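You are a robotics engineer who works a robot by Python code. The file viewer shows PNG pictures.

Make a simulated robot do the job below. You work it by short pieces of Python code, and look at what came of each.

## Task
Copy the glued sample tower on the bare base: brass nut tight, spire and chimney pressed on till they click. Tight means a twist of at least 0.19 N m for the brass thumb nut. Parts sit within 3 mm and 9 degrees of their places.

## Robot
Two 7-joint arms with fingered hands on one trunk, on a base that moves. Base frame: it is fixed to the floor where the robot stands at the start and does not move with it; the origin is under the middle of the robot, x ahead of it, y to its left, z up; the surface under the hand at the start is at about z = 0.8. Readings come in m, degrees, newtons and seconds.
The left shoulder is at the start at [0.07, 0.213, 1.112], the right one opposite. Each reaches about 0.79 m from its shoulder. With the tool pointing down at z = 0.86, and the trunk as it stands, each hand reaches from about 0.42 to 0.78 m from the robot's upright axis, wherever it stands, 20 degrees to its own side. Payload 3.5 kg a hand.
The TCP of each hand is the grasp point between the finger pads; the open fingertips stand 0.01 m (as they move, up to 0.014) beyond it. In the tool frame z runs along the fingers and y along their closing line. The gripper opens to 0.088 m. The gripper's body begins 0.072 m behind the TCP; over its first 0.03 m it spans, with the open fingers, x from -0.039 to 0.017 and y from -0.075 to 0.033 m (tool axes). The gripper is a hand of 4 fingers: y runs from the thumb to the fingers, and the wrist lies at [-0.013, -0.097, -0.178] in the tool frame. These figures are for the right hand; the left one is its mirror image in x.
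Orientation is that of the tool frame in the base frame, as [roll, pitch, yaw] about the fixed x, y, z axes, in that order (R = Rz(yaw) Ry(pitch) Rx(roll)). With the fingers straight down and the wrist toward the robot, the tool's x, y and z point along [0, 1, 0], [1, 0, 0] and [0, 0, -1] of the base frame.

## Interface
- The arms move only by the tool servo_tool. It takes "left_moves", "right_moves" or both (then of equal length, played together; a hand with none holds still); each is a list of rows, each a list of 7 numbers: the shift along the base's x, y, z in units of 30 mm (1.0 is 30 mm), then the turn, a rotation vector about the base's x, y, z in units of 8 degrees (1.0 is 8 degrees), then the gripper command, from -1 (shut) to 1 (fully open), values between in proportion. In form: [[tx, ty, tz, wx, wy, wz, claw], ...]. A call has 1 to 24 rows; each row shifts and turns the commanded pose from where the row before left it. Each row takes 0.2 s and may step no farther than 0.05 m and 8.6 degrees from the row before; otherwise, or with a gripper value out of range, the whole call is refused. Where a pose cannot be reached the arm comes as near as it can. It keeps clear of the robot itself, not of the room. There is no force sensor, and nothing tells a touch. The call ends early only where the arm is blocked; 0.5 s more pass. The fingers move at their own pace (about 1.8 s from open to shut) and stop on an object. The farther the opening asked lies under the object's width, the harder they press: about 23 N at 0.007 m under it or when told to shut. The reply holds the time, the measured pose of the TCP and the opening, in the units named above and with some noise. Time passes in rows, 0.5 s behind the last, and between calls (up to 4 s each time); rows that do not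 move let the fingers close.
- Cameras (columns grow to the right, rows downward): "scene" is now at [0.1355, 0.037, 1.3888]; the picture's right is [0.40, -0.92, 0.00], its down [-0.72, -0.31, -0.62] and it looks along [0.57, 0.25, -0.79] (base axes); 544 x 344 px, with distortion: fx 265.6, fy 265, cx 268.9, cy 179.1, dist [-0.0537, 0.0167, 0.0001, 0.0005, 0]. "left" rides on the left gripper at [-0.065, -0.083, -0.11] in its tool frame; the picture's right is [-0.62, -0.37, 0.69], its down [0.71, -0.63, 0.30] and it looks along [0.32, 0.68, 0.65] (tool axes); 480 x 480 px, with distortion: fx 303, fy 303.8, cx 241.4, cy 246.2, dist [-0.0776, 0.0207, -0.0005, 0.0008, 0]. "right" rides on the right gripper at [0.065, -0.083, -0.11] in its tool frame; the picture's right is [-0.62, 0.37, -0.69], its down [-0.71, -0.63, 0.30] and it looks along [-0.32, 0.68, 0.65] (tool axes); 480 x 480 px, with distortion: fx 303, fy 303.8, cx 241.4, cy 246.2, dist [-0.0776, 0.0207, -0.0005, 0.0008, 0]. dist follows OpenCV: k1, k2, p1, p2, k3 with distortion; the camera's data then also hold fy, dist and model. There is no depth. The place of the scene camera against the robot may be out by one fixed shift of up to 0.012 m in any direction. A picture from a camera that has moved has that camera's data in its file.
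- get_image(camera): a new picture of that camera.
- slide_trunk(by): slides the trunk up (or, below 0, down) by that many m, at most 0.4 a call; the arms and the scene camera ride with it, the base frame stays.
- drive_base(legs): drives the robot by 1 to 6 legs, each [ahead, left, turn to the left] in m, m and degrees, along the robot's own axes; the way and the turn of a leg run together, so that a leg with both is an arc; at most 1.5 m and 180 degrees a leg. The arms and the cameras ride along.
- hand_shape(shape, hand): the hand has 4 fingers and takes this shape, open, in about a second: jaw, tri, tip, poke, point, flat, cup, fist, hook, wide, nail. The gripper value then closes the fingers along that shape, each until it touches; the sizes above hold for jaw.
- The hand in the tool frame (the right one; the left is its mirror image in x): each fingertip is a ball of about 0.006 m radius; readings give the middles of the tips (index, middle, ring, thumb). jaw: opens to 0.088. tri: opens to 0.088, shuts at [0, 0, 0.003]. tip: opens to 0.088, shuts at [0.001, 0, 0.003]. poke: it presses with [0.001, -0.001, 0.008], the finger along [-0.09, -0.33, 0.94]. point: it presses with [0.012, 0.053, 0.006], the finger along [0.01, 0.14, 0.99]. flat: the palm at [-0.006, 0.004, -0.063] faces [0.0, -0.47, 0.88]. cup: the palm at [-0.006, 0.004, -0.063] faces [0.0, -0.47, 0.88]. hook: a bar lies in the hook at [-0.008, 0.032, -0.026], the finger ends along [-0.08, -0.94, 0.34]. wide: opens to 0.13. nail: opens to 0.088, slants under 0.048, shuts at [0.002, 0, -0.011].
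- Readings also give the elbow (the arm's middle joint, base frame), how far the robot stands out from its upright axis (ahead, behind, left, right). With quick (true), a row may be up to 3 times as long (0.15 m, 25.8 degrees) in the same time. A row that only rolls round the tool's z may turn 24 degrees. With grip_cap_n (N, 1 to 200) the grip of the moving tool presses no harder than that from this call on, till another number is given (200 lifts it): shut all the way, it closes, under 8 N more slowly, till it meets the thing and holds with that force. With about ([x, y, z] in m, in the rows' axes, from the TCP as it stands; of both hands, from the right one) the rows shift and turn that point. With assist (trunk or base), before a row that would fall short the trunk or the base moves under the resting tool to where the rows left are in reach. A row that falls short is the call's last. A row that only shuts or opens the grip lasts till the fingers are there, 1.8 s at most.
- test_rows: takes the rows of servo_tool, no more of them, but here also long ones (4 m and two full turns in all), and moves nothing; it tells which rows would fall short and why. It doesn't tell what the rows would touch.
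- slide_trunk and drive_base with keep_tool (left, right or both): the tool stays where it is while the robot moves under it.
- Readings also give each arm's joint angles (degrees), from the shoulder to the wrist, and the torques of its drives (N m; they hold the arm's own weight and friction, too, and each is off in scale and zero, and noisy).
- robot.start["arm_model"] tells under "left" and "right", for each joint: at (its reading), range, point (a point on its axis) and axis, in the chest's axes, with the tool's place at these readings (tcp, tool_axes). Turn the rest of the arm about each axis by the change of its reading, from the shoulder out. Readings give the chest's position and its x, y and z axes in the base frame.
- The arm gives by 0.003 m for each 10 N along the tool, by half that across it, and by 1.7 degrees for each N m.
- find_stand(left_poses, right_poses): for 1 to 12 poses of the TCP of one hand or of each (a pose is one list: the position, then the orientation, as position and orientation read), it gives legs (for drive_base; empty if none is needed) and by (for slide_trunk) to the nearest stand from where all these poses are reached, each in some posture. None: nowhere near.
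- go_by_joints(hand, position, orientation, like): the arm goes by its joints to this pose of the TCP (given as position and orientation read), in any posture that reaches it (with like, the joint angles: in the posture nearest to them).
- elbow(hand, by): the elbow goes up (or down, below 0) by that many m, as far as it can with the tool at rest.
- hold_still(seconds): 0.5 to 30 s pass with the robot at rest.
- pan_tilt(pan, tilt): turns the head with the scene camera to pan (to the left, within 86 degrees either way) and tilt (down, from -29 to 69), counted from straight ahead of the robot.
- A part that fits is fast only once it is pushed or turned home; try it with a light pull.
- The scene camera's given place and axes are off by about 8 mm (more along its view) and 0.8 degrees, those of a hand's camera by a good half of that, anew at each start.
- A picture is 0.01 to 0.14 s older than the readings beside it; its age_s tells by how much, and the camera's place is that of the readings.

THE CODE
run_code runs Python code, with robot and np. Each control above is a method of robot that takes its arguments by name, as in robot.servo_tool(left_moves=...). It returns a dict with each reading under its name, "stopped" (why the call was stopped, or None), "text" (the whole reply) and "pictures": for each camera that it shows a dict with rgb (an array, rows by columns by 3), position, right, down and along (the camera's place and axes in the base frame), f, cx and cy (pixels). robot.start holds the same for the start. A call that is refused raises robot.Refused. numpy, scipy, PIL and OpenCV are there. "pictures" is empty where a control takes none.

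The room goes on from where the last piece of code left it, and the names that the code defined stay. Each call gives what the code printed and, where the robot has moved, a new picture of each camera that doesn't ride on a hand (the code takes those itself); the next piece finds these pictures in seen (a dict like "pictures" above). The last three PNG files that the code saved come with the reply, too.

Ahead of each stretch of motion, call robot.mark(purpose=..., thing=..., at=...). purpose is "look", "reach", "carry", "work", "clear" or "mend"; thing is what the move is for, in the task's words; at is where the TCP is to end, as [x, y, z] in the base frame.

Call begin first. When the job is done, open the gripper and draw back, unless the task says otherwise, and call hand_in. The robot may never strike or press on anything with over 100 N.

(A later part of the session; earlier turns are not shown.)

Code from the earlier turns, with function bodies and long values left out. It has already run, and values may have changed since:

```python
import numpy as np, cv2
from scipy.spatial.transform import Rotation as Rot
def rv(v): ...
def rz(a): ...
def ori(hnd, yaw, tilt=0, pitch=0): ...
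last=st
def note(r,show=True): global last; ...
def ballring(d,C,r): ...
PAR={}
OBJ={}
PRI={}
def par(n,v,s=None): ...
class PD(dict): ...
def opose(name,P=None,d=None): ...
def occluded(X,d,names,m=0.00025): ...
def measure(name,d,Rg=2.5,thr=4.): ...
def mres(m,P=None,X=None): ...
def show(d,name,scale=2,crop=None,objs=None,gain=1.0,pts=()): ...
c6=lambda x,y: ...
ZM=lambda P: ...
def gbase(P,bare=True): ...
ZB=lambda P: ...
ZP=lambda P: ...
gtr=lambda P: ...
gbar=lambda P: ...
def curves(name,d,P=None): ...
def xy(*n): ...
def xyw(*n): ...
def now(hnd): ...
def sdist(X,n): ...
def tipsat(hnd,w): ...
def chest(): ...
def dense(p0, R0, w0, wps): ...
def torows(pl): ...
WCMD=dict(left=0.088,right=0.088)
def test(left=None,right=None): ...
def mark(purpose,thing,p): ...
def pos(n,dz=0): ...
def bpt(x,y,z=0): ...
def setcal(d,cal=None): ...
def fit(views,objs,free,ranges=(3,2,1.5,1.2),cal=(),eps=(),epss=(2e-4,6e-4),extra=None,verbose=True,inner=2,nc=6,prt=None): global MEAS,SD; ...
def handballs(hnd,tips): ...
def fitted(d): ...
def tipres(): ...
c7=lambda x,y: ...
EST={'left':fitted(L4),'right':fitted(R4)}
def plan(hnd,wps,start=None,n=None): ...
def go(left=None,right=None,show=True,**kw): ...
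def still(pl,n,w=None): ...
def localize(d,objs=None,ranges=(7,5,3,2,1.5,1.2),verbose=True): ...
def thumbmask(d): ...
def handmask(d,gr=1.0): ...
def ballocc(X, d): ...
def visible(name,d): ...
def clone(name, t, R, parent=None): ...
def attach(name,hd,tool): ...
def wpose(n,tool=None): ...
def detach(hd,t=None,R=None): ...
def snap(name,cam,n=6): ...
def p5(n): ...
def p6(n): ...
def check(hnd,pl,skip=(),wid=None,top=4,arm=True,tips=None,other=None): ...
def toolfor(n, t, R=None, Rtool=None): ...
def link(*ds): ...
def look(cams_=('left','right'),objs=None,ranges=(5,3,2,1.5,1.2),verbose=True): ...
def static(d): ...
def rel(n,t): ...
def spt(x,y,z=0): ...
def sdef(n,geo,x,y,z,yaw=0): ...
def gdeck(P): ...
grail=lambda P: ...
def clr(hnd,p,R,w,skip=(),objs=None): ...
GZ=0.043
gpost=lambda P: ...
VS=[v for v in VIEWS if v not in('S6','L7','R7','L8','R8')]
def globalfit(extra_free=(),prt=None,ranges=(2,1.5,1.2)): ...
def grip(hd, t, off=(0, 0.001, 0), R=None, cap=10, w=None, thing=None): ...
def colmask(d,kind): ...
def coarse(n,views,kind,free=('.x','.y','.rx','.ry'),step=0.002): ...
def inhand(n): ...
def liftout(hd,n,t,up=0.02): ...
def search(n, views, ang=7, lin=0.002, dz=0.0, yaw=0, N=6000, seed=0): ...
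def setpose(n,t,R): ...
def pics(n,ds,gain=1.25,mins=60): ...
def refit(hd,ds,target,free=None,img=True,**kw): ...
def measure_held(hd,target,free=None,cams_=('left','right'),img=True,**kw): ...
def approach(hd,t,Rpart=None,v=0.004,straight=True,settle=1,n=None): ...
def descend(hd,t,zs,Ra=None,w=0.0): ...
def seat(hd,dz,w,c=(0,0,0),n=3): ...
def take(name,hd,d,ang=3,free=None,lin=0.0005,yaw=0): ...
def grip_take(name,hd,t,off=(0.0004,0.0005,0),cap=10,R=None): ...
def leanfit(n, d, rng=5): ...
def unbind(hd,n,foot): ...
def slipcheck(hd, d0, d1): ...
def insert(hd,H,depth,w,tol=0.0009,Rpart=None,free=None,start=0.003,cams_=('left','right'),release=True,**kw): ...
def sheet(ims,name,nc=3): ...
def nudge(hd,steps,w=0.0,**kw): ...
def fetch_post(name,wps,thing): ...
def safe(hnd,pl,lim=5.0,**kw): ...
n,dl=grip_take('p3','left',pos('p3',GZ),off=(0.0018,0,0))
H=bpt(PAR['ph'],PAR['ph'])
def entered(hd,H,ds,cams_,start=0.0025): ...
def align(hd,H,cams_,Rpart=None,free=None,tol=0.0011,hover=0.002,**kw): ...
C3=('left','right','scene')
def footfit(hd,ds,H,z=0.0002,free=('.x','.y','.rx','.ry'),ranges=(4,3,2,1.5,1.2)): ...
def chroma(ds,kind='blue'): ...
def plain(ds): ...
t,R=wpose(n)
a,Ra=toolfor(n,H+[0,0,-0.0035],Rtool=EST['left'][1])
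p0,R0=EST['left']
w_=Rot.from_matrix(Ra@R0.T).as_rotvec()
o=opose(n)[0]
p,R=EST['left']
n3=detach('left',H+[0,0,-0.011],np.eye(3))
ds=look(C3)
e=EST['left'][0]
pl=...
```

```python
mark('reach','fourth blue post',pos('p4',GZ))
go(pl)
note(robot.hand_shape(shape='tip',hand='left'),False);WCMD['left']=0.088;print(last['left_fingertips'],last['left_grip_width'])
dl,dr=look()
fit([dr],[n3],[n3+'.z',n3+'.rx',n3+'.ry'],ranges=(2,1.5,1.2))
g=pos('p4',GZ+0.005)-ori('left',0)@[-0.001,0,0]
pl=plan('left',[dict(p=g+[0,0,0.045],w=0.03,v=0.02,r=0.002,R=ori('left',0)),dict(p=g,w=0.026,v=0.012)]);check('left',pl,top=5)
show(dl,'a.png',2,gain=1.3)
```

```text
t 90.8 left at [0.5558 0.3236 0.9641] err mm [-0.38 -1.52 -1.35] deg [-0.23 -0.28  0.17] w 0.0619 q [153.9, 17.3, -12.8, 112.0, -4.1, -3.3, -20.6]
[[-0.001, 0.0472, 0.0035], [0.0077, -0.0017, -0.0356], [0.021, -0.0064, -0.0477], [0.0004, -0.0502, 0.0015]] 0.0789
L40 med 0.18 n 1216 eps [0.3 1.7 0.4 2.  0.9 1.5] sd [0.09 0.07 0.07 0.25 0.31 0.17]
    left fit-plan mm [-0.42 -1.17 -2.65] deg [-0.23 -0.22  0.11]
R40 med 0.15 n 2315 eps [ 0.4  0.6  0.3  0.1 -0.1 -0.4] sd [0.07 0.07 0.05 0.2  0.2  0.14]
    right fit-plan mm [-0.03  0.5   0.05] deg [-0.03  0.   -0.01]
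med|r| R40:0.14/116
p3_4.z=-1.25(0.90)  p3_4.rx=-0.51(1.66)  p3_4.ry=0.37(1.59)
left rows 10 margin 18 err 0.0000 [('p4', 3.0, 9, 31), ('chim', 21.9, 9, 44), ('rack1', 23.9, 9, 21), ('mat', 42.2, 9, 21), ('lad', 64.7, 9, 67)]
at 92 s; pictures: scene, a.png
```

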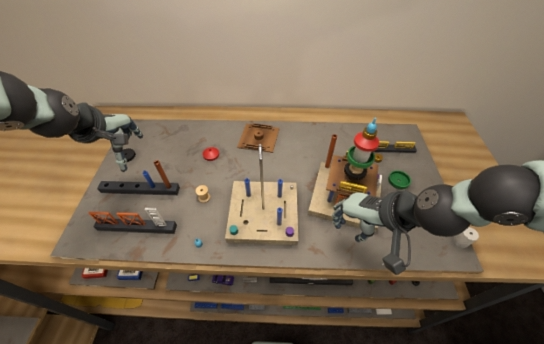

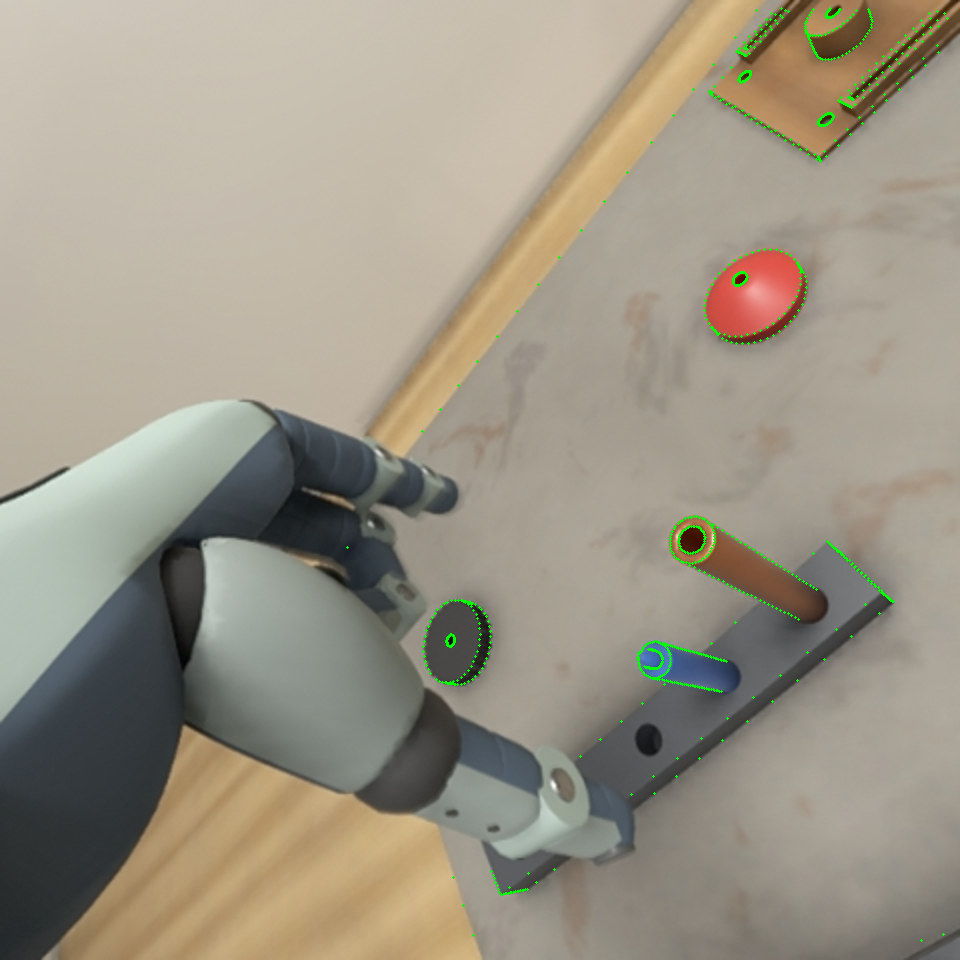

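```python
GZ2=0.062
g=pos('p4',GZ2)-ori('left',0)@[-0.0006,0,0]
pl=plan('left',[dict(p=g+[0,0,0.035],w=0.03,v=0.02,r=0.002,R=ori('left',0)),dict(p=g,w=0.022,v=0.012)]);check('left',pl,top=3)
go(still(pl,1));print(last['left_fingertips'],last['left_grip_width'])
dl,=look(('left',));p,R=EST['left'];print('post in tool',R.T@(pos('p4',GZ2)-p)*1e3)
p,R=fitted(dl);tips=p+dl['tips']@R.T
show(dl,'a.png',5,(150,220,340,400),gain=1.4,pts=[(ballring(dl,C,0.006),'red') for C in tips])
```

```text
left rows 9 margin 18 err 0.0000 [('p4', 6.9, 8, 21), ('chim', 25.4, 8, 12), ('rack1', 37.2, 8, 21)]
t 94.6 left at [0.5599 0.3237 0.8775] err mm [ 3.7  -2.03  0.01] deg [ 0.14 -0.03  0.14] w 0.0227 q [139.9, 20.1, -10.9, 110.5, -6.2, 8.6, -22.9]
[[0.0006, 0.0175, 0.0036], [0.0072, -0.0027, -0.0397], [0.021, -0.0064, -0.0477], [0.0, -0.0175, 0.001]] 0.0227
L41 med 0.20 n 631 eps [ 0.3  2.5 -0.3  0.5 -2.4  0.9] sd [0.05 0.04 0.05 0.23 0.29 0.22]
    left fit-plan mm [ 2.05 -0.31 -0.49] deg [ 0.26 -0.13  0.12]
post in tool [-0.2801 -2.0521 -0.4936]
at 95 s; pictures: scene, a.png
```

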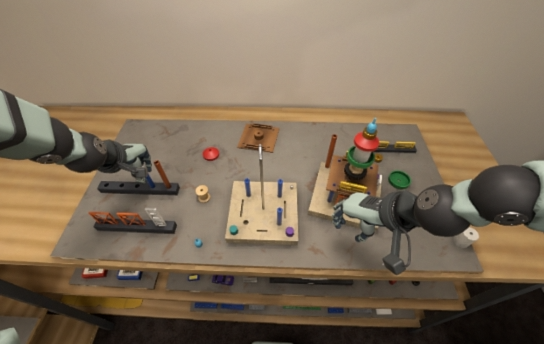

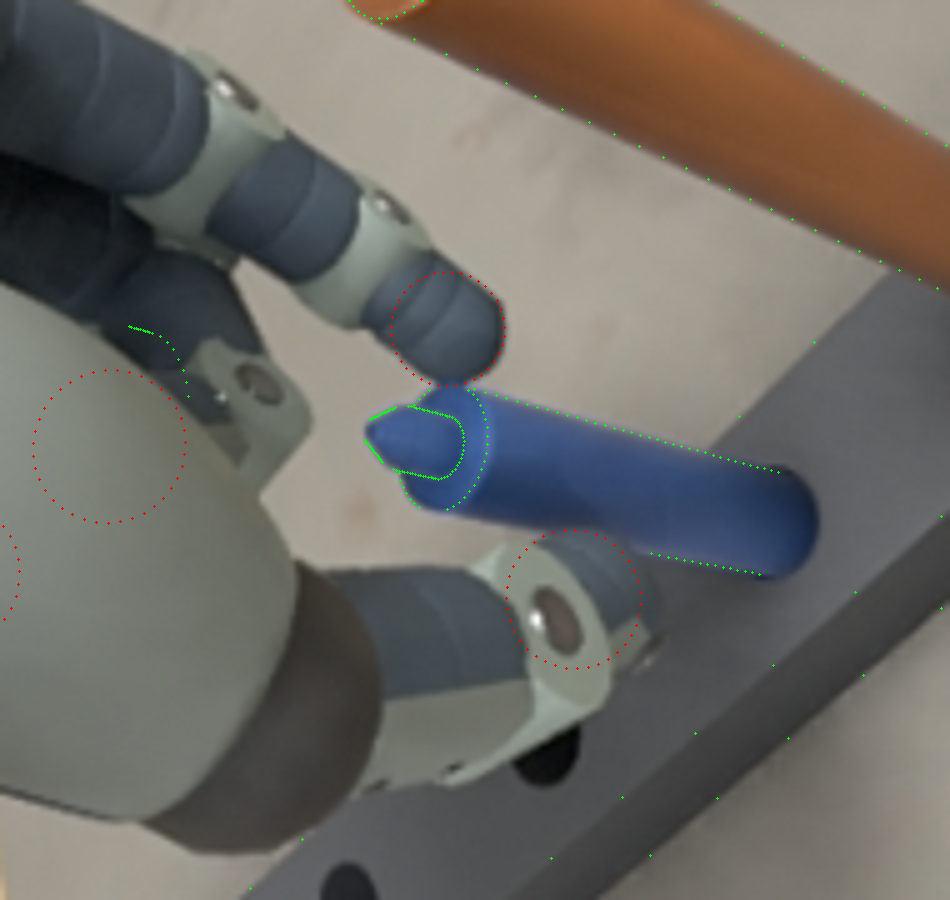

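```python
n,dl=grip_take('p4','left',pos('p4',GZ2+0.001),off=(-0.0003,0,0),cap=5)
show(dl,'c.png',4,(150,220,340,380),gain=1.2)
H=bpt(-PAR['ph'],PAR['ph']);a,Ra=toolfor(n,H+[0,0,0.007],Rtool=ori('left',0));e=EST['left'][0]
pl=plan('left',[dict(p=e+[0,0,0.02],v=0.012,r=0.002),dict(p=e+[-0.005,0.003,0.05],v=0.03,r=0.02),dict(p=[0.497,0.30,0.945],R=ori('left',0),r=0.03),dict(p=[0.475,0.15,0.94],r=0.04),dict(p=a+[0.0,0.008,0.025],R=Ra,r=0.02,v=0.03),dict(p=a,v=0.012)])
safe('left',pl,top=6,skip=('rack1',))
mark('carry','fourth blue post',a)
go(still(pl,1))
ds=measure_held('left',H,ang=8)
```

```text
t 96.7 left at [0.5563 0.3262 0.8796] err mm [0.04 0.77 1.07] deg [-0.05  0.04  0.07] w 0.006 q [140.5, 20.3, -11.3, 111.1, -6.3, 8.6, -23.2]
[[-0.0008, 0.0085, 0.0036], [0.0071, -0.0029, -0.0433], [0.0208, -0.0047, -0.0494], [0.0, -0.0098, 0.0022]]
L42 med 0.22 n 474 eps [ 0.4  1.   0.3  1.2 -1.3  1.1] sd [0.05 0.04 0.06 0.23 0.3  0.23]
    left fit-plan mm [-0.24  1.36  0.47] deg [ 0.01 -0.04  0.01]
p4_1 origin in hand [-1.96  0.05 63.47] axis at tips [-1.67  0.23] lean [0.27 0.17]
left rows 14 margin 9 err 0.0000 [('base', 7.0, 13, 'part'), ('mat', 14.2, 1, 'part'), ('teal_2', 17.3, 12, 'part'), ('rod', 23.1, 13, 11), ('chim', 25.8, 3, 20), ('lad', 36.3, 5, 'part')]
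t 100.7 left at [0.4595 0.0764 0.9068] err mm [-0.49  0.18  0.76] deg [-0.17  0.03 -0.17] w 0.0072 q [150.1, -7.9, 31.4, 132.7, 26.9, 15.7, 27.8]
L43 med 0.19 n 2147 eps [-0.6 -0.8 -0.  -1.4  0.8 -1.3] sd [0.05 0.03 0.04 0.15 0.18 0.13]
    left fit-plan mm [0.04 0.01 1.32] deg [-0.22  0.09 -0.08]
R43 med 0.17 n 2184 eps [ 0.9  0.2  0.5 -2.   1.4  0.7] sd [0.07 0.08 0.05 0.22 0.21 0.15]
    right fit-plan mm [-0.03 -0.85 -0.21] deg [ 0.06  0.   -0.  ]
med|r| L43:0.20/228 R43:0.22/111
p4_1.x=-0.17(0.09)  p4_1.y=-0.38(0.10)  p4_1.z=0.62(0.16)  p4_1.rx=0.12(0.08)  p4_1.ry=-0.46(0.10)
p4_1 origin in hand [-2.05 -0.09 62.87] axis at tips [-2.88 -0.04] lean [-0.79  0.05]
p4_1 rel mm [-0.2  -0.32  8.92] tilt [-0.03 -0.85] yaw -0.22
[[-0.0001, 0.0083, 0.0033], [0.0072, -0.0026, -0.0482], [0.0211, -0.0035, -0.0538], [0.0004, -0.0111, 0.0021]]
at 101 s; pictures: scene, c.png, a.png, b.png
```

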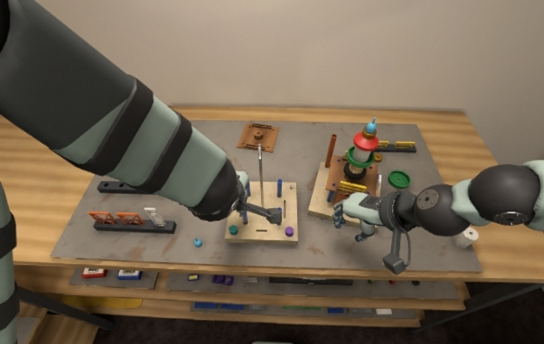

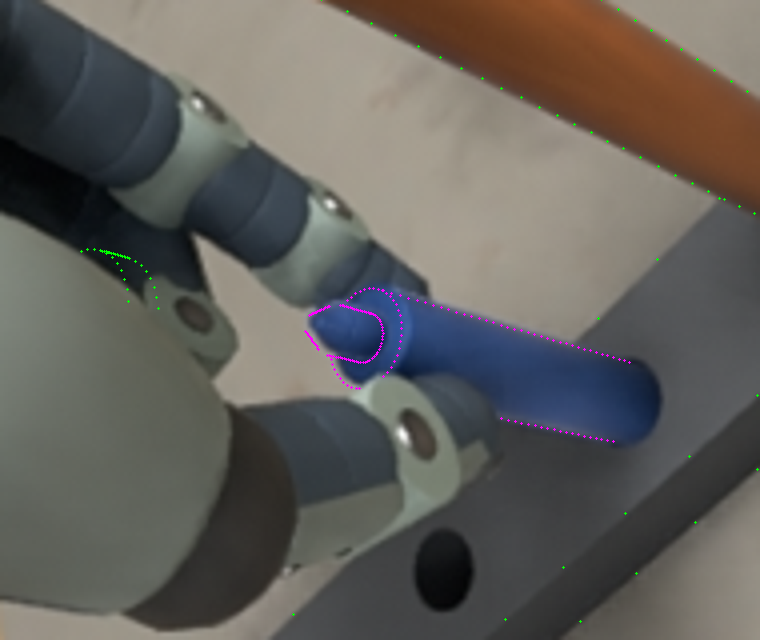

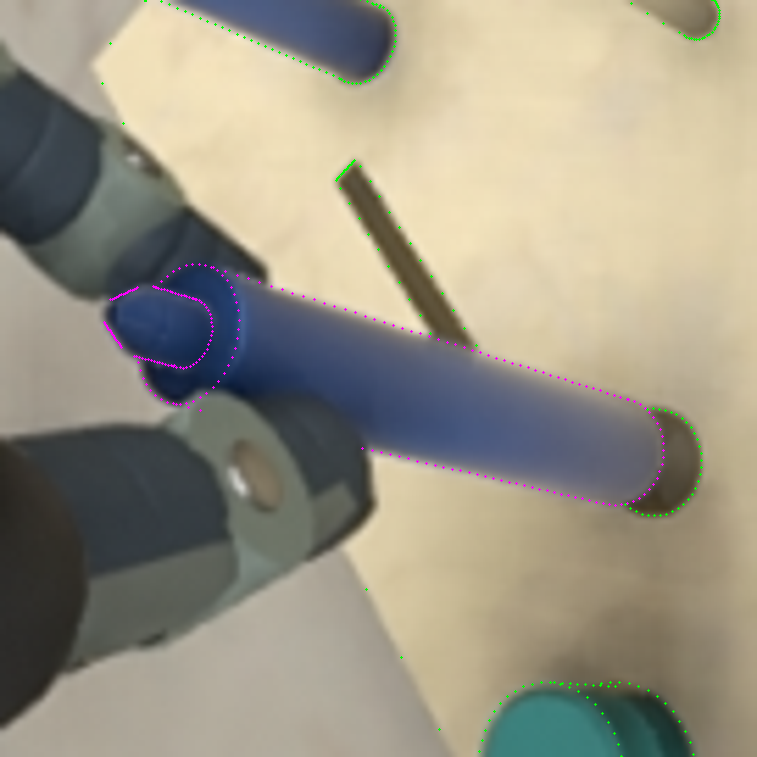

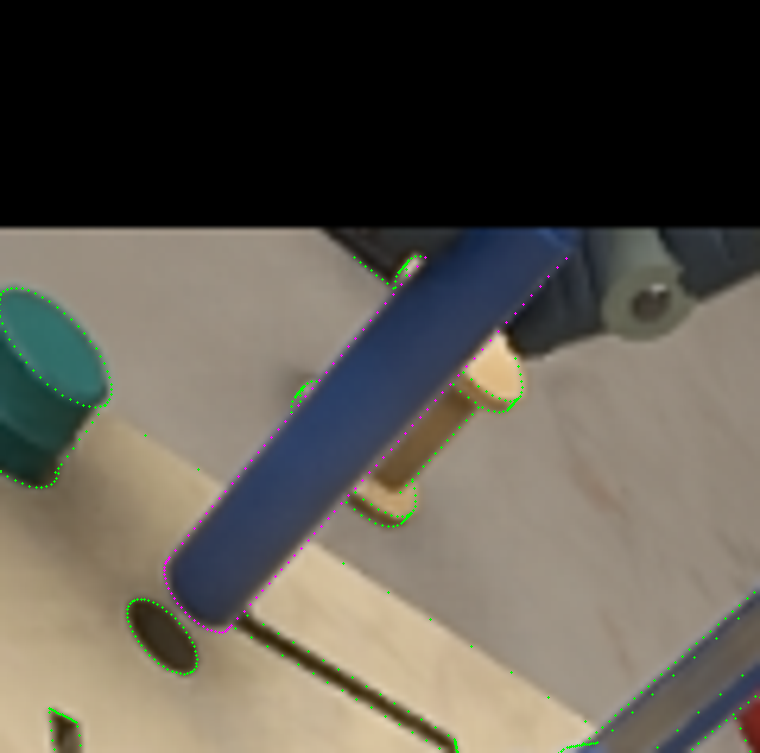

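```python
C2=('left','right')
approach('left',H+[0,0,0.002],straight=False);ds=measure_held('left',H,ang=3,lin=0.001);r=wpose(n)[0]-H;ok=np.hypot(*r[:2])<0.0012
if ok: d1,ok=entered('left',H,ds,C2)
print(ok)
```

```text
t 101.5 left at [0.4609 0.0773 0.9007] err mm [0.68 0.68 0.27] deg [ 0.01 -0.09 -0.04] w 0.0072 q [148.9, -8.3, 31.0, 132.4, 26.9, 16.7, 27.9]
L44 med 0.20 n 2119 eps [-0.3 -0.5 -0.5 -1.7  1.8  0.1] sd [0.05 0.03 0.04 0.15 0.18 0.13]
    left fit-plan mm [0.4  0.34 0.73] deg [-0.01  0.05 -0.  ]
R44 med 0.16 n 2133 eps [ 0.8  0.4  0.4 -1.9  1.6  0.6] sd [0.07 0.08 0.05 0.22 0.21 0.15]
    right fit-plan mm [ 0.07 -0.03 -0.01] deg [ 0.   -0.01  0.  ]
med|r| L44:0.26/228 R44:0.45/151
p4_1.x=0.50(0.09)  p4_1.y=0.35(0.10)  p4_1.z=-1.41(0.17)  p4_1.rx=-0.39(0.09)  p4_1.ry=0.21(0.10)
p4_1 origin in hand [-3.16 -1.28 64.22] axis at tips [-2.32  0.55] lean [0.79 1.71]
p4_1 rel mm [-0.85 -0.79  1.38] tilt [1.69 0.74] yaw -0.21
[[-0.0001, 0.0083, 0.0033], [0.0072, -0.0026, -0.0482], [0.0211, -0.0035, -0.0538], [0.0004, -0.0111, 0.0021]]
t 102.5 left at [0.4615 0.0769 0.898 ] err mm [ 0.01 -0.81  0.71] deg [ 0.12 -0.14  0.  ] w 0.0068 q [148.2, -8.6, 30.8, 132.4, 26.9, 17.4, 28.2]
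L45 med 0.21 n 2101 eps [ 0.2  1.  -0.5 -0.6  2.6 -0.3] sd [0.04 0.03 0.03 0.15 0.17 0.13]
    left fit-plan mm [-1.25 -0.61  0.31] deg [ 0.02 -0.02 -0.01]
R45 med 0.17 n 2085 eps [ 0.8  0.2  0.4 -2.   1.6  0.3] sd [0.07 0.08 0.05 0.23 0.21 0.15]
    right fit-plan mm [-0.13 -0.02  0.07] deg [-0.   -0.    0.01]
slip px median 1.16 75% 1.41 n 202
p4_1 rel mm [-1.23 -0.59 -2.19] tilt [1.67 0.72] yaw -0.22
torques [13.53, 3.74, 0.42, -1.99, 0.29, 0.4, -0.03]
True
at 102 s; pictures: scene, a.png, b.png
```

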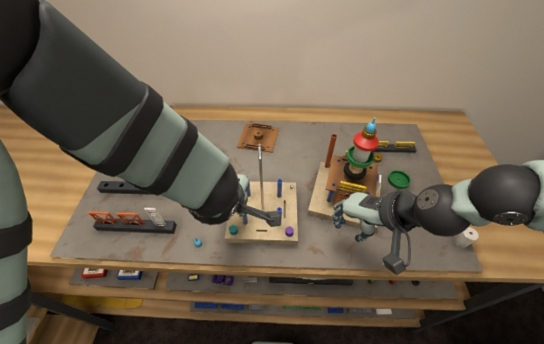

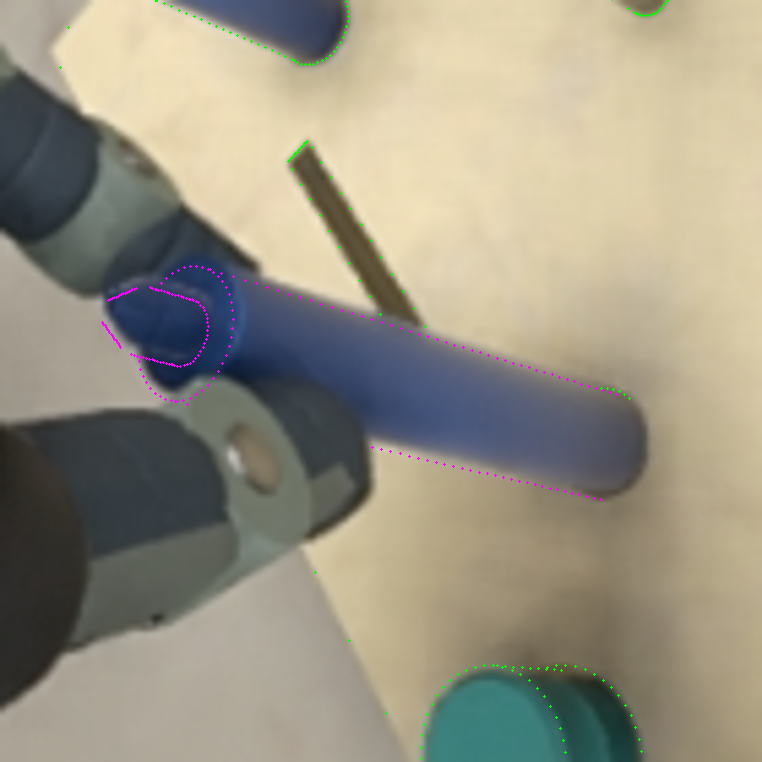

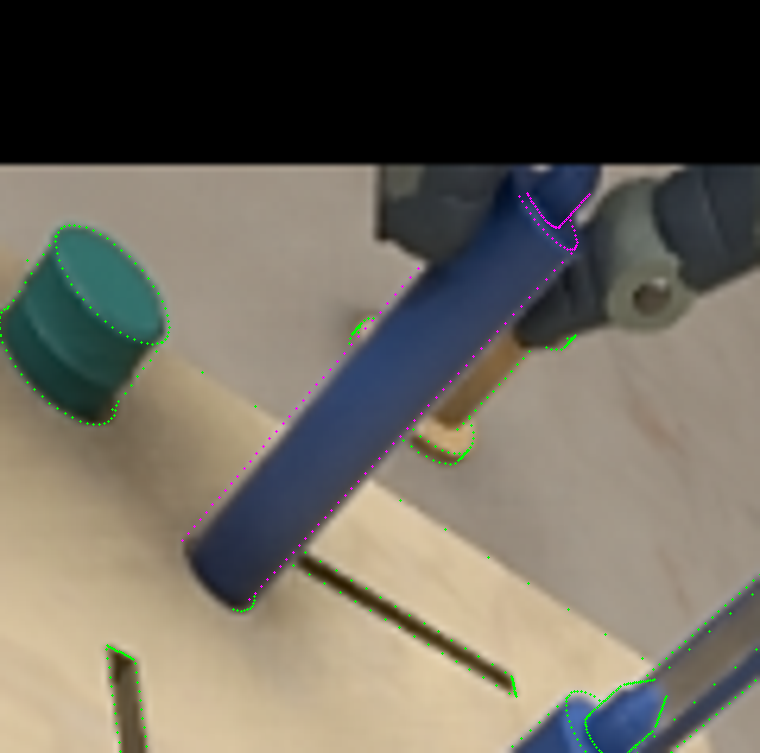

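```python
t,R=opose(n);setpose(n,np.array([-0.0022,0.0002,0.0629]),R)
nudge('left',[(0,0.3,-1.2),(-0.3,0.4,-1.3),(-0.3,0.3,-1.0)])
d2=look();s=slipcheck('left',d1[0],d2[0]);r=rel(n,H);pics(n,d2);print(last['left_joint torques'])
```

```text
t 103.4 left at [0.4587 0.0784 0.8948] err mm [-0.91  0.27  0.73] deg [-0.01 -0.08  0.02] w 0.0069 q [147.7, -8.8, 30.6, 132.8, 26.9, 18.4, 28.4]
L46 med 0.21 n 2075 eps [ 0.5  0.3  1.1 -0.6  1.2  1.1] sd [0.04 0.03 0.03 0.15 0.17 0.13]
    left fit-plan mm [-0.67  0.5  -0.52] deg [ 0.01  0.01 -0.02]
R46 med 0.17 n 2103 eps [ 0.9  0.2  0.5 -2.1  1.4  0.6] sd [0.07 0.08 0.05 0.23 0.21 0.15]
    right fit-plan mm [ 0.1   0.11 -0.04] deg [-0.    0.01 -0.01]
slip px median 0.71 75% 1.19 n 163
p4_1 rel mm [-1.03  1.87 -4.89] tilt [1.68 0.72] yaw -0.24
[14.63, 4.37, 0.55, -1.64, 0.3, 0.37, 0.0]
at 103 s; pictures: scene, a.png, b.png
```

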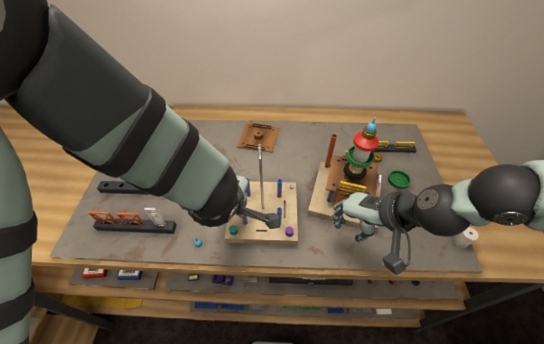

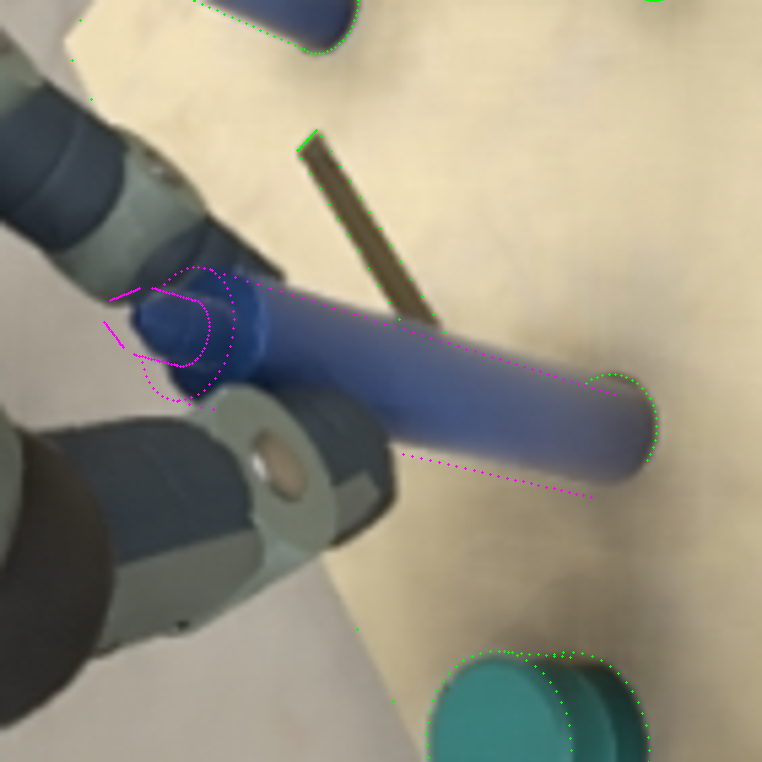

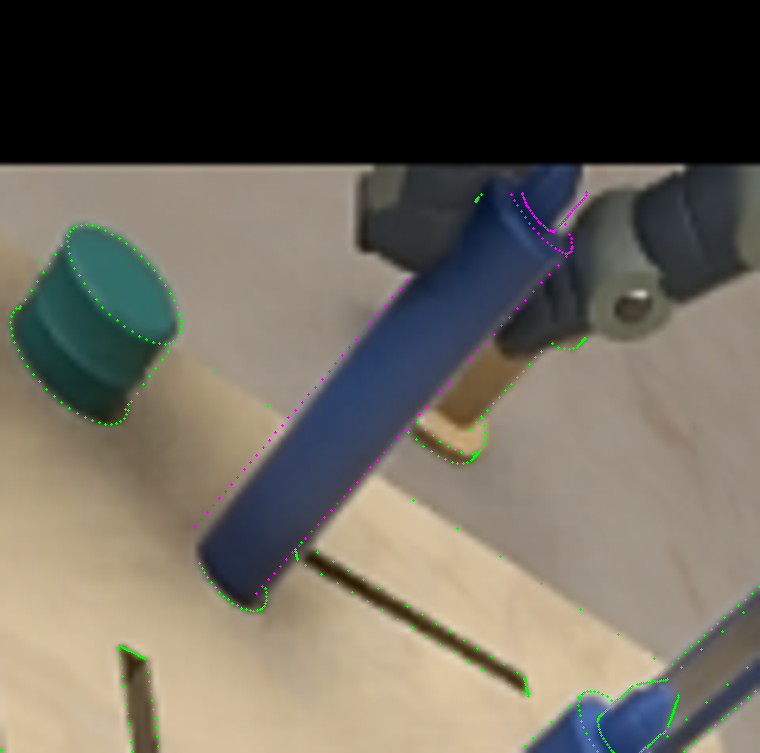

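```python
seat('left',0.0063,0.024,c=(0.0007,-0.0005,0))
n4=detach('left',H+[0,0,-0.011],np.eye(3))
e=EST['left'][0];g=pos('tr2',PAR['tL']+0.0005)
pl=plan('left',[dict(p=e+[0,0,0.02],v=0.015,r=0.002),dict(p=e+[0,0.005,0.055],v=0.03,r=0.025),dict(p=[0.452,0.28,0.955],R=ori('left',0),r=0.04),dict(p=g+[0,0,0.055],r=0.02),dict(p=g+[0,0,0.022],v=0.02,w=0.02)])
safe('left',pl,4,top=5)
mark('reach','first orange truss',g)
go(still(pl,1))
dl,dr=look()
show(dl,'a.png',4,(150,120,480,420),gain=1.2);show(dr,'b.png',3,(100,0,350,230),gain=1.2)
```

```text
t 106.1 left at [0.4601 0.0776 0.8862] err mm [ 0.46 -0.47 -1.12] deg [-0.01 -0.04  0.12] w 0.0217 q [146.0, -9.6, 30.1, 132.1, 27.0, 19.5, 28.7]
left rows 12 margin 0 err 0.0000 [('p4_2', 6.6, 0, 21), ('tr2', 17.2, 11, 21), ('rod', 25.0, 0, 11), ('teal_2', 33.1, 0, 10), ('p3_4', 38.3, 0, 15)]
t 109.6 left at [0.4501 0.3292 0.9003] err mm [ 4.18 -3.07 -0.05] deg [-0.02 -0.13 -0.1 ] w 0.0189 q [164.2, 41.5, -13.1, 134.0, 12.4, 16.3, -38.4]
L47 med 0.16 n 993 eps [-0.5  2.5  0.1  0.7  0.2  0.2] sd [0.06 0.05 0.05 0.2  0.28 0.19]
    left fit-plan mm [ 2.94 -1.05 -0.58] deg [-0.04 -0.14 -0.14]
R47 med 0.18 n 2404 eps [ 1.   0.4 -0.2  0.1 -0.5 -1.9] sd [0.07 0.07 0.05 0.21 0.2  0.14]
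    right fit-plan mm [-0.07  1.13  0.3 ] deg [-0.08  0.   -0.  ]
at 110 s; pictures: scene, a.png, b.png
```

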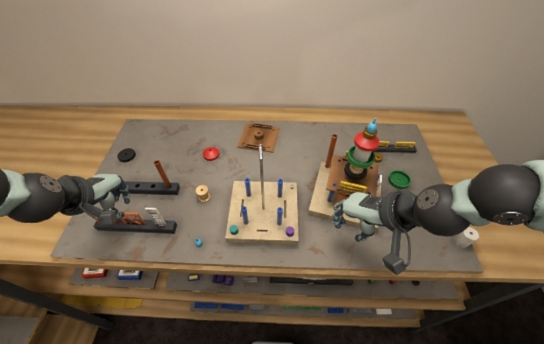

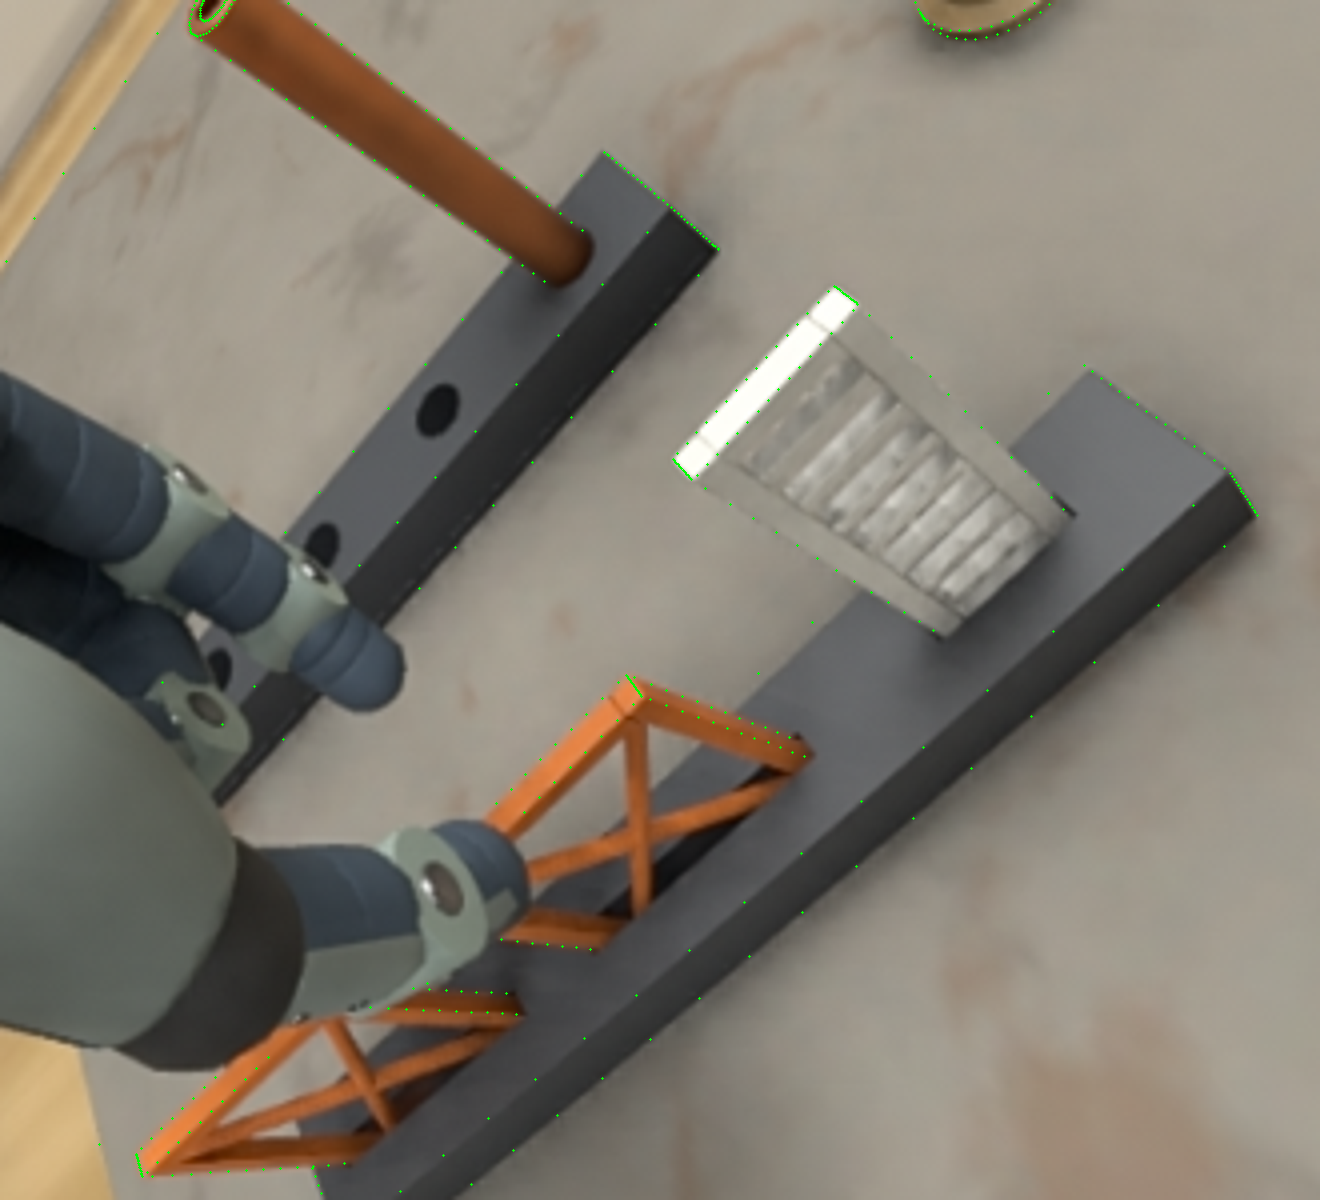

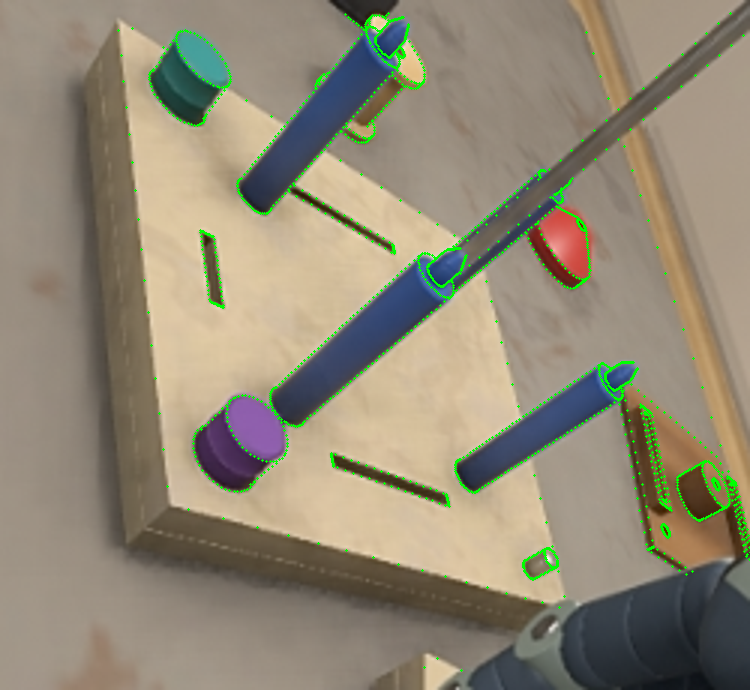

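```python
par('tb',0.004)
def frame(w,L,t,b):
    g=[('sbox',-t,t,-w,-w+b,0,L),('sbox',-t,t,w-b,w,0,L),('sbox',-t,t,-w,w,L-b,L),('sbox',-t,t,-w,w,0,b)]
    def rect(x,y0,y1,z0,z1):
        q=[(x,y0,z0),(x,y1,z0),(x,y1,z1),(x,y0,z1)];return [('line',q[i],q[(i+1)%4]) for i in range(4)]
    for x in(-t,t): g+=rect(x,-w,w,0,L)+rect(x,-w+b,w-b,b,L-b)
    g+=[('line',(-t,y,z),(t,y,z)) for y in(-w,w) for z in(0,L)]
    return g
gtr=lambda P:frame(P['tw'],P['tL'],P['tt'],P['tb'])
for k in('tr1','tr2','s_tr'): OBJ[k]['geo']=gtr
VS+=['L11','L17','L29','L40','L41','L47','R17','L31','L43','L13']
PAR['tL']-=0.001
for k in('tr1','tr2'): PAR[k+'.x']+=0.001
globalfit(['tb'],prt=['zm','bh','bs','base.x','base.y','tL','tw','tt','tb','lL','lw','cL','sl','sw','ll','so','lo']+xy('tr1','tr2','lad'),ranges=(3,2,1.5,1.2))
EST['left']=fitted(dl);EST['right']=fitted(dr)
show(dl,'a.png',4,(190,170,480,420),gain=1.2)
```

```text
med S0:0.22 L0:0.15 R0:0.20 S1:0.21 L1:0.16 R1:0.12 L2:0.16 R2:0.17 S2:0.20 L4:0.14 R4:0.17 L5:0.13 R5:0.20 L6:0.11 R6:0.11 L9:0.11 R9:0.11 L10:0.17 R10:0.13 L11:0.19 L17:0.17 L29:0.14 L40:0.16 L41:0.14 L47:0.11 R17:0.12 L31:0.09 L43:0.12 L13:0.14
{'zm': np.float64(811.95), 'bh': np.float64(23.81), 'bs': np.float64(79.95), 'base.x': np.float64(498.34), 'base.y': np.float64(36.76), 'tL': np.float64(61.78), 'tw': np.float64(23.76), 'tt': np.float64(1.9), 'tb': np.float64(3.59), 'lL': np.float64(85.8), 'lw': np.float64(11.9), 'cL': np.float64(109.55), 'sl': np.float64(24.37), 'sw': np.float64(2.24), 'll': np.float64(12.3), 'so': np.float64(50.93), 'lo': np.float64(57.93), 'tr1.x': np.float64(446.1), 'tr1.y': np.float64(397.99), 'tr2.x': np.float64(446.5), 'tr2.y': np.float64(332.04), 'lad.x': np.float64(446.88), 'lad.y': np.float64(270.04)} {'scene': [0.22, 15.44, 9.81, 5.36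, -11.95, -1.86], 'left': [2.79, -2.41, 3.9, -1.05, -3.21, 2.55], 'right': [-2.96, 4.4, -2.04, -2.13, 5.39, -2.51]}
at 110 s; pictures: a.png
```

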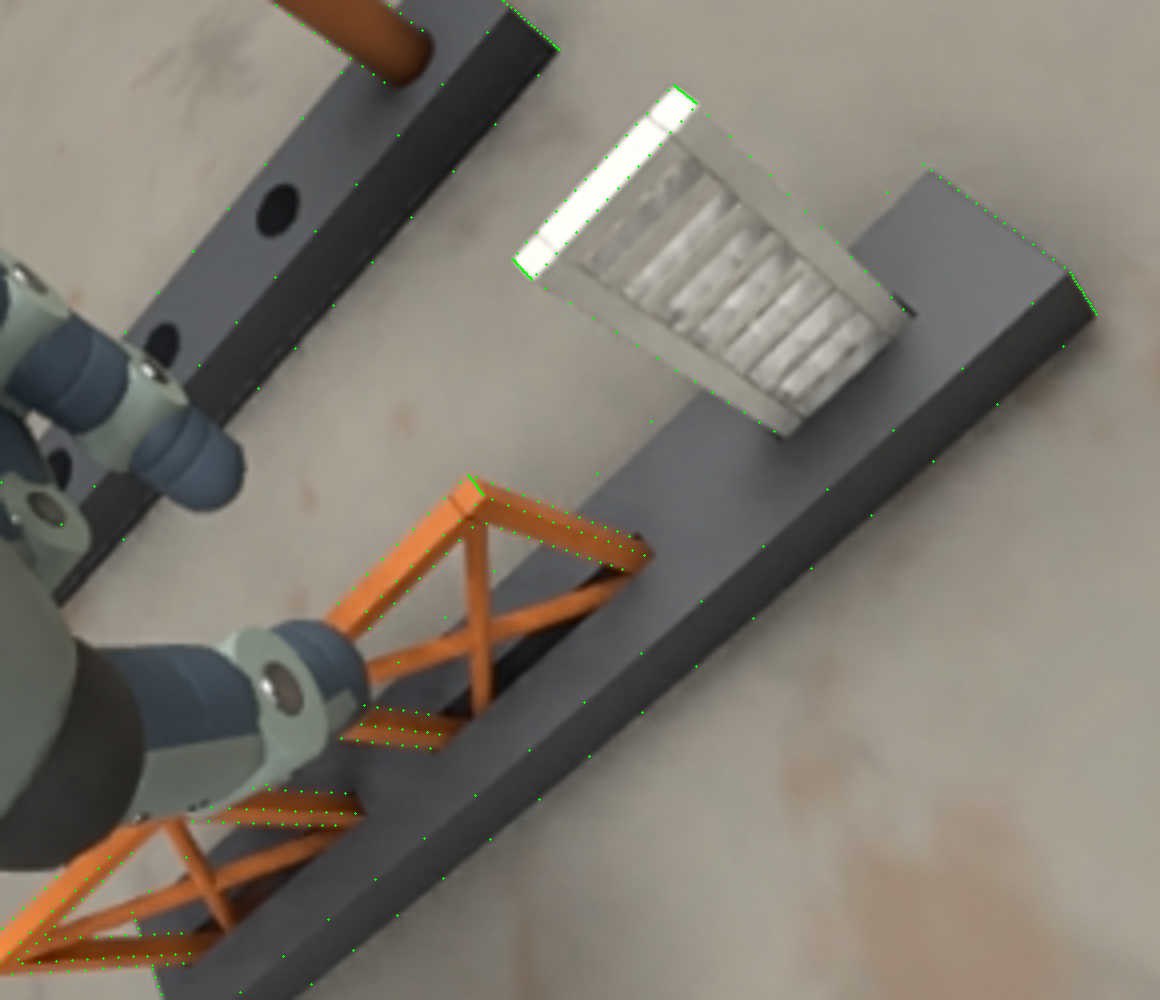

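```python
g=pos('tr2',PAR['tL']);Rg=ori('left',0.5,0,2)
pl=plan('left',[dict(p=g+[0,0,0.008],R=Rg,v=0.008,r=0.002),dict(p=g,w=0.016,v=0.006)]);check('left',pl,top=3)
go(still(pl,1))
dl,=look(('left',));p,R=EST['left'];print('bar top in tool',R.T@(g-p)*1e3,last['left_fingertips'])
p,R=fitted(dl);tips=p+dl['tips']@R.T
show(dl,'a.png',5,(170,220,360,400),gain=1.3,pts=[(ballring(dl,C,0.006),'red') for C in tips])
```

```text
left rows 5 margin 8 err 0.0000 [('tr2', 6.4, 4, 21), ('tr1', 31.8, 4, 37), ('rack2', 36.8, 4, 21)]
t 111.0 left at [0.4457 0.3328 0.8783] err mm [-0.8   0.78  0.84] deg [-0.    0.23 -0.13] w 0.0153 q [161.1, 45.3, -14.6, 135.0, 9.7, 22.7, -42.5]
L48 med 0.12 n 972 eps [ 0.9  0.2 -0.8 -0.1 -0.4 -0.4] sd [0.05 0.04 0.04 0.2  0.27 0.18]
    left fit-plan mm [-1.79  0.1   0.65] deg [-0.    0.21 -0.1 ]
bar top in tool [-0.1138  1.7688  0.71  ] [[0.0, 0.0137, 0.0044], [0.0068, -0.003, -0.0398], [0.0213, -0.006, -0.0455], [-0.0002, -0.015, 0.0038]]
at 111 s; pictures: scene, a.png
```

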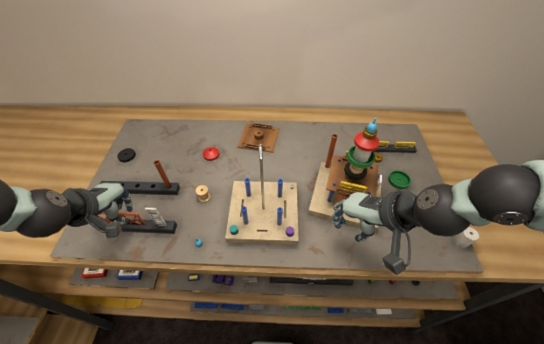

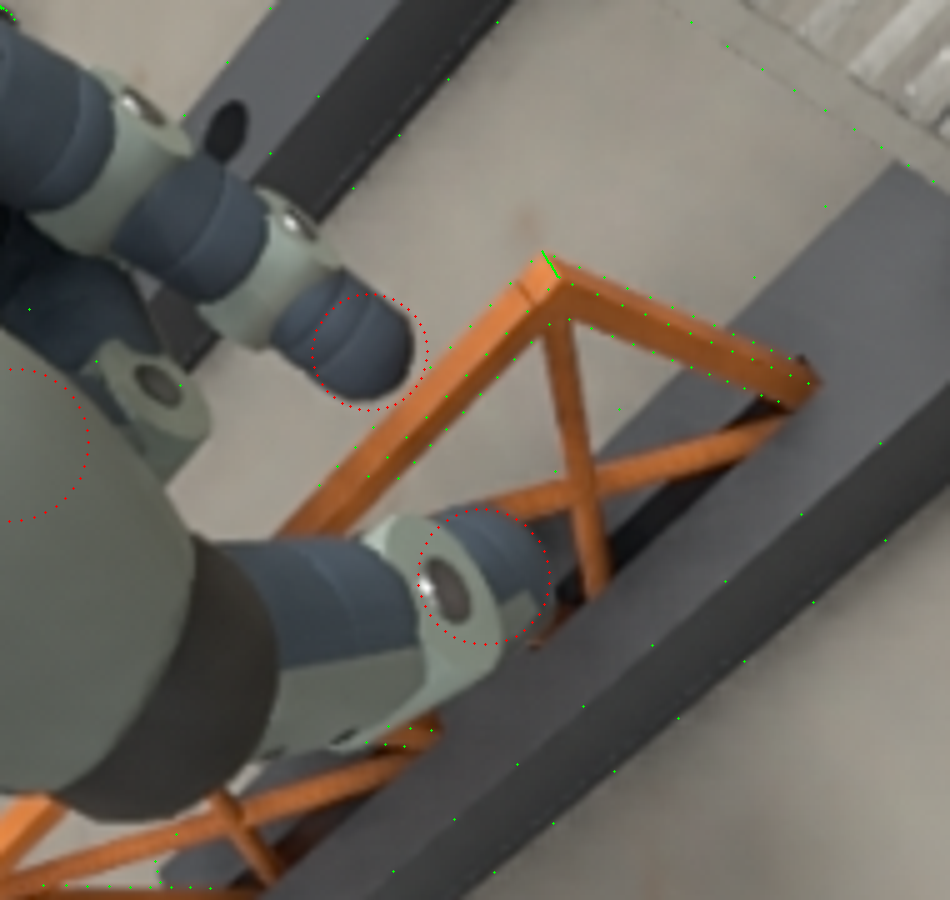

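```python
n,dl=grip_take('tr2','left',g,off=(0,0,0.0009),cap=5)
show(dl,'c.png',4,(170,220,360,400),gain=1.2)
yb=np.degrees(PAR['base.yaw']);H=bpt(0,PAR['so']);RP=rz(yb-90)
a,Ra=toolfor(n,H+[0,0,0.008],R=RP);e=EST['left'][0]
pl=plan('left',[dict(p=e+[0,0,0.02],v=0.01,r=0.002),dict(p=e+[0.01,0,0.085],v=0.03,r=0.025),dict(p=[0.495,0.25,0.98],R=ori('left',-40,0,2),r=0.04),dict(p=a+[0,0.04,0.04],R=Ra,r=0.03),dict(p=a+[0,0.003,0.018],r=0.01,v=0.025),dict(p=a,v=0.01)])
check('left',pl,top=7,skip=('rack2',));test(pl)
```

```text
t 112.5 left at [0.4467 0.3314 0.8797] err mm [ 0.22 -0.63  1.37] deg [ 0.05 -0.03  0.03] w 0.0 q [161.0, 45.2, -14.4, 134.8, 9.7, 22.5, -42.3]
[[-0.0009, 0.0053, 0.0042], [0.007, -0.0035, -0.0408], [0.0212, -0.0059, -0.0475], [0.0005, -0.0081, 0.0026]]
L49 med 0.12 n 938 eps [0.7 1.6 0.5 0.3 0.7 0. ] sd [0.06 0.05 0.04 0.21 0.27 0.18]
    left fit-plan mm [-0.71  0.16  0.03] deg [ 0.02 -0.01  0.01]
tr2_1 origin in hand [-0.19 -1.23 62.7 ] axis at tips [-0.17  0.64] lean [0.02 1.8 ]
left rows 20 margin 0 err 0.0000 [('base', 8.0, 19, 'part'), ('p3_4', 12.0, 19, 'part'), ('p4_2', 12.0, 19, 'part'), ('mat', 13.0, 1, 'part'), ('lad', 13.7, 5, 'part'), ('tr1', 18.4, 1, 'part'), ('rod', 20.3, 19, 14)]
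left every row is in reach
left fingertips at the last pose, as now bent (base frame): [[0.427, 0.268, 0.903], [0.43, 0.28, 0.947], [0.442, 0.288, 0.954], [0.422, 0.28, 0.903]]
at 113 s; pictures: scene, c.png
```

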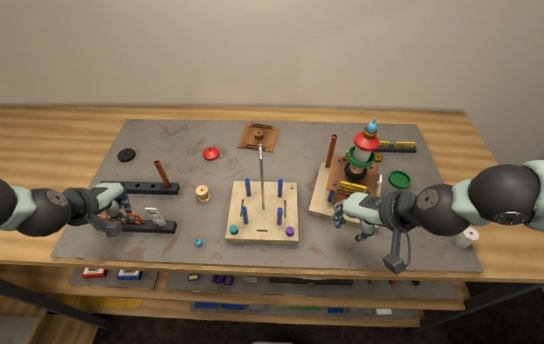

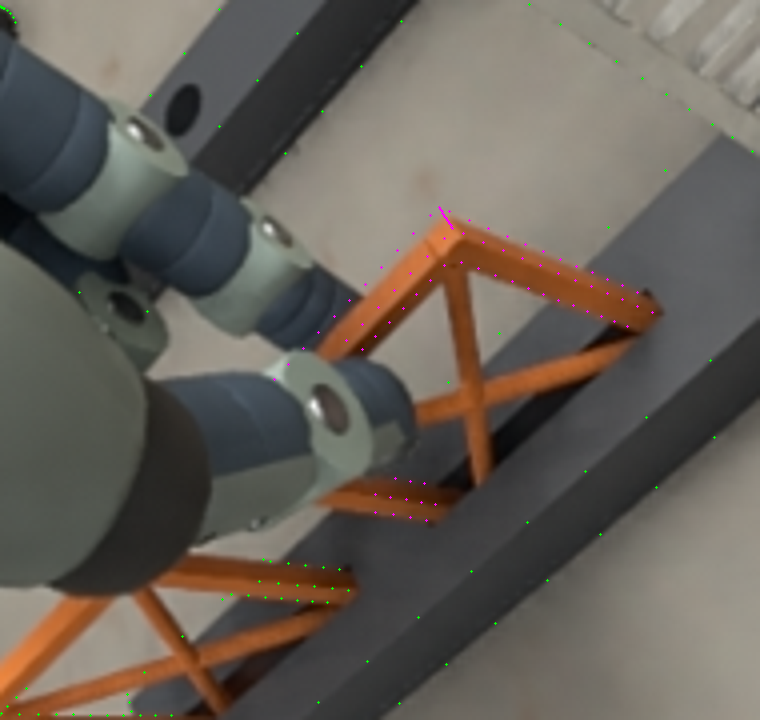

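```python
mark('carry','first orange truss',a)
pl=plan('left',[dict(p=e+[0.0007,0,0.004],v=0.005,r=0.001),dict(p=e+[0.0007,0,0.028],v=0.01)]);go(pl)
dl,=look(('left',));search(n,[dl],ang=6,lin=0.001,yaw=4,dz=0.0005);PRI[n+'.z']=(0,0.0005);fit([dl],[n],p6(n),ranges=(2,1.5,1.2));PRI.pop(n+'.z');inhand(n);rel(n,pos('tr2'));pics(n,[dl]);print(last['left_fingertips'])
```

```text
t 113.9 left at [0.4471 0.3322 0.9083] err mm [ 0.59 -0.03  1.86] deg [-0.02 -0.07  0.02] w 0.0001 q [167.1, 41.5, -15.3, 135.7, 11.5, 17.5, -38.9]
L50 med 0.12 n 1107 eps [ 1.   0.5 -0.2 -0.9  1.1  0.4] sd [0.06 0.05 0.04 0.18 0.27 0.17]
    left fit-plan mm [-0.33 -0.38  0.97] deg [-0.03  0.01  0.02]
med|r| L50:0.20/164
tr2_1.x=-0.04(0.17)  tr2_1.y=-0.12(0.17)  tr2_1.z=0.48(0.33)  tr2_1.rx=0.04(0.10)  tr2_1.ry=-0.50(0.10)  tr2_1.yaw=-0.38(0.14)
tr2_1 origin in hand [-0.08 -4.15 62.22] axis at tips [ 0.08 -0.67] lean [0.16 3.36]
tr2_1 rel mm [-2.58 -0.32 29.36] tilt [1.58 0.18] yaw -3.68
[[-0.0008, 0.0044, 0.0029], [0.007, -0.0019, -0.0466], [0.0212, -0.0045, -0.0536], [0.0002, -0.0081, 0.0021]]
at 114 s; pictures: scene, a.png
```

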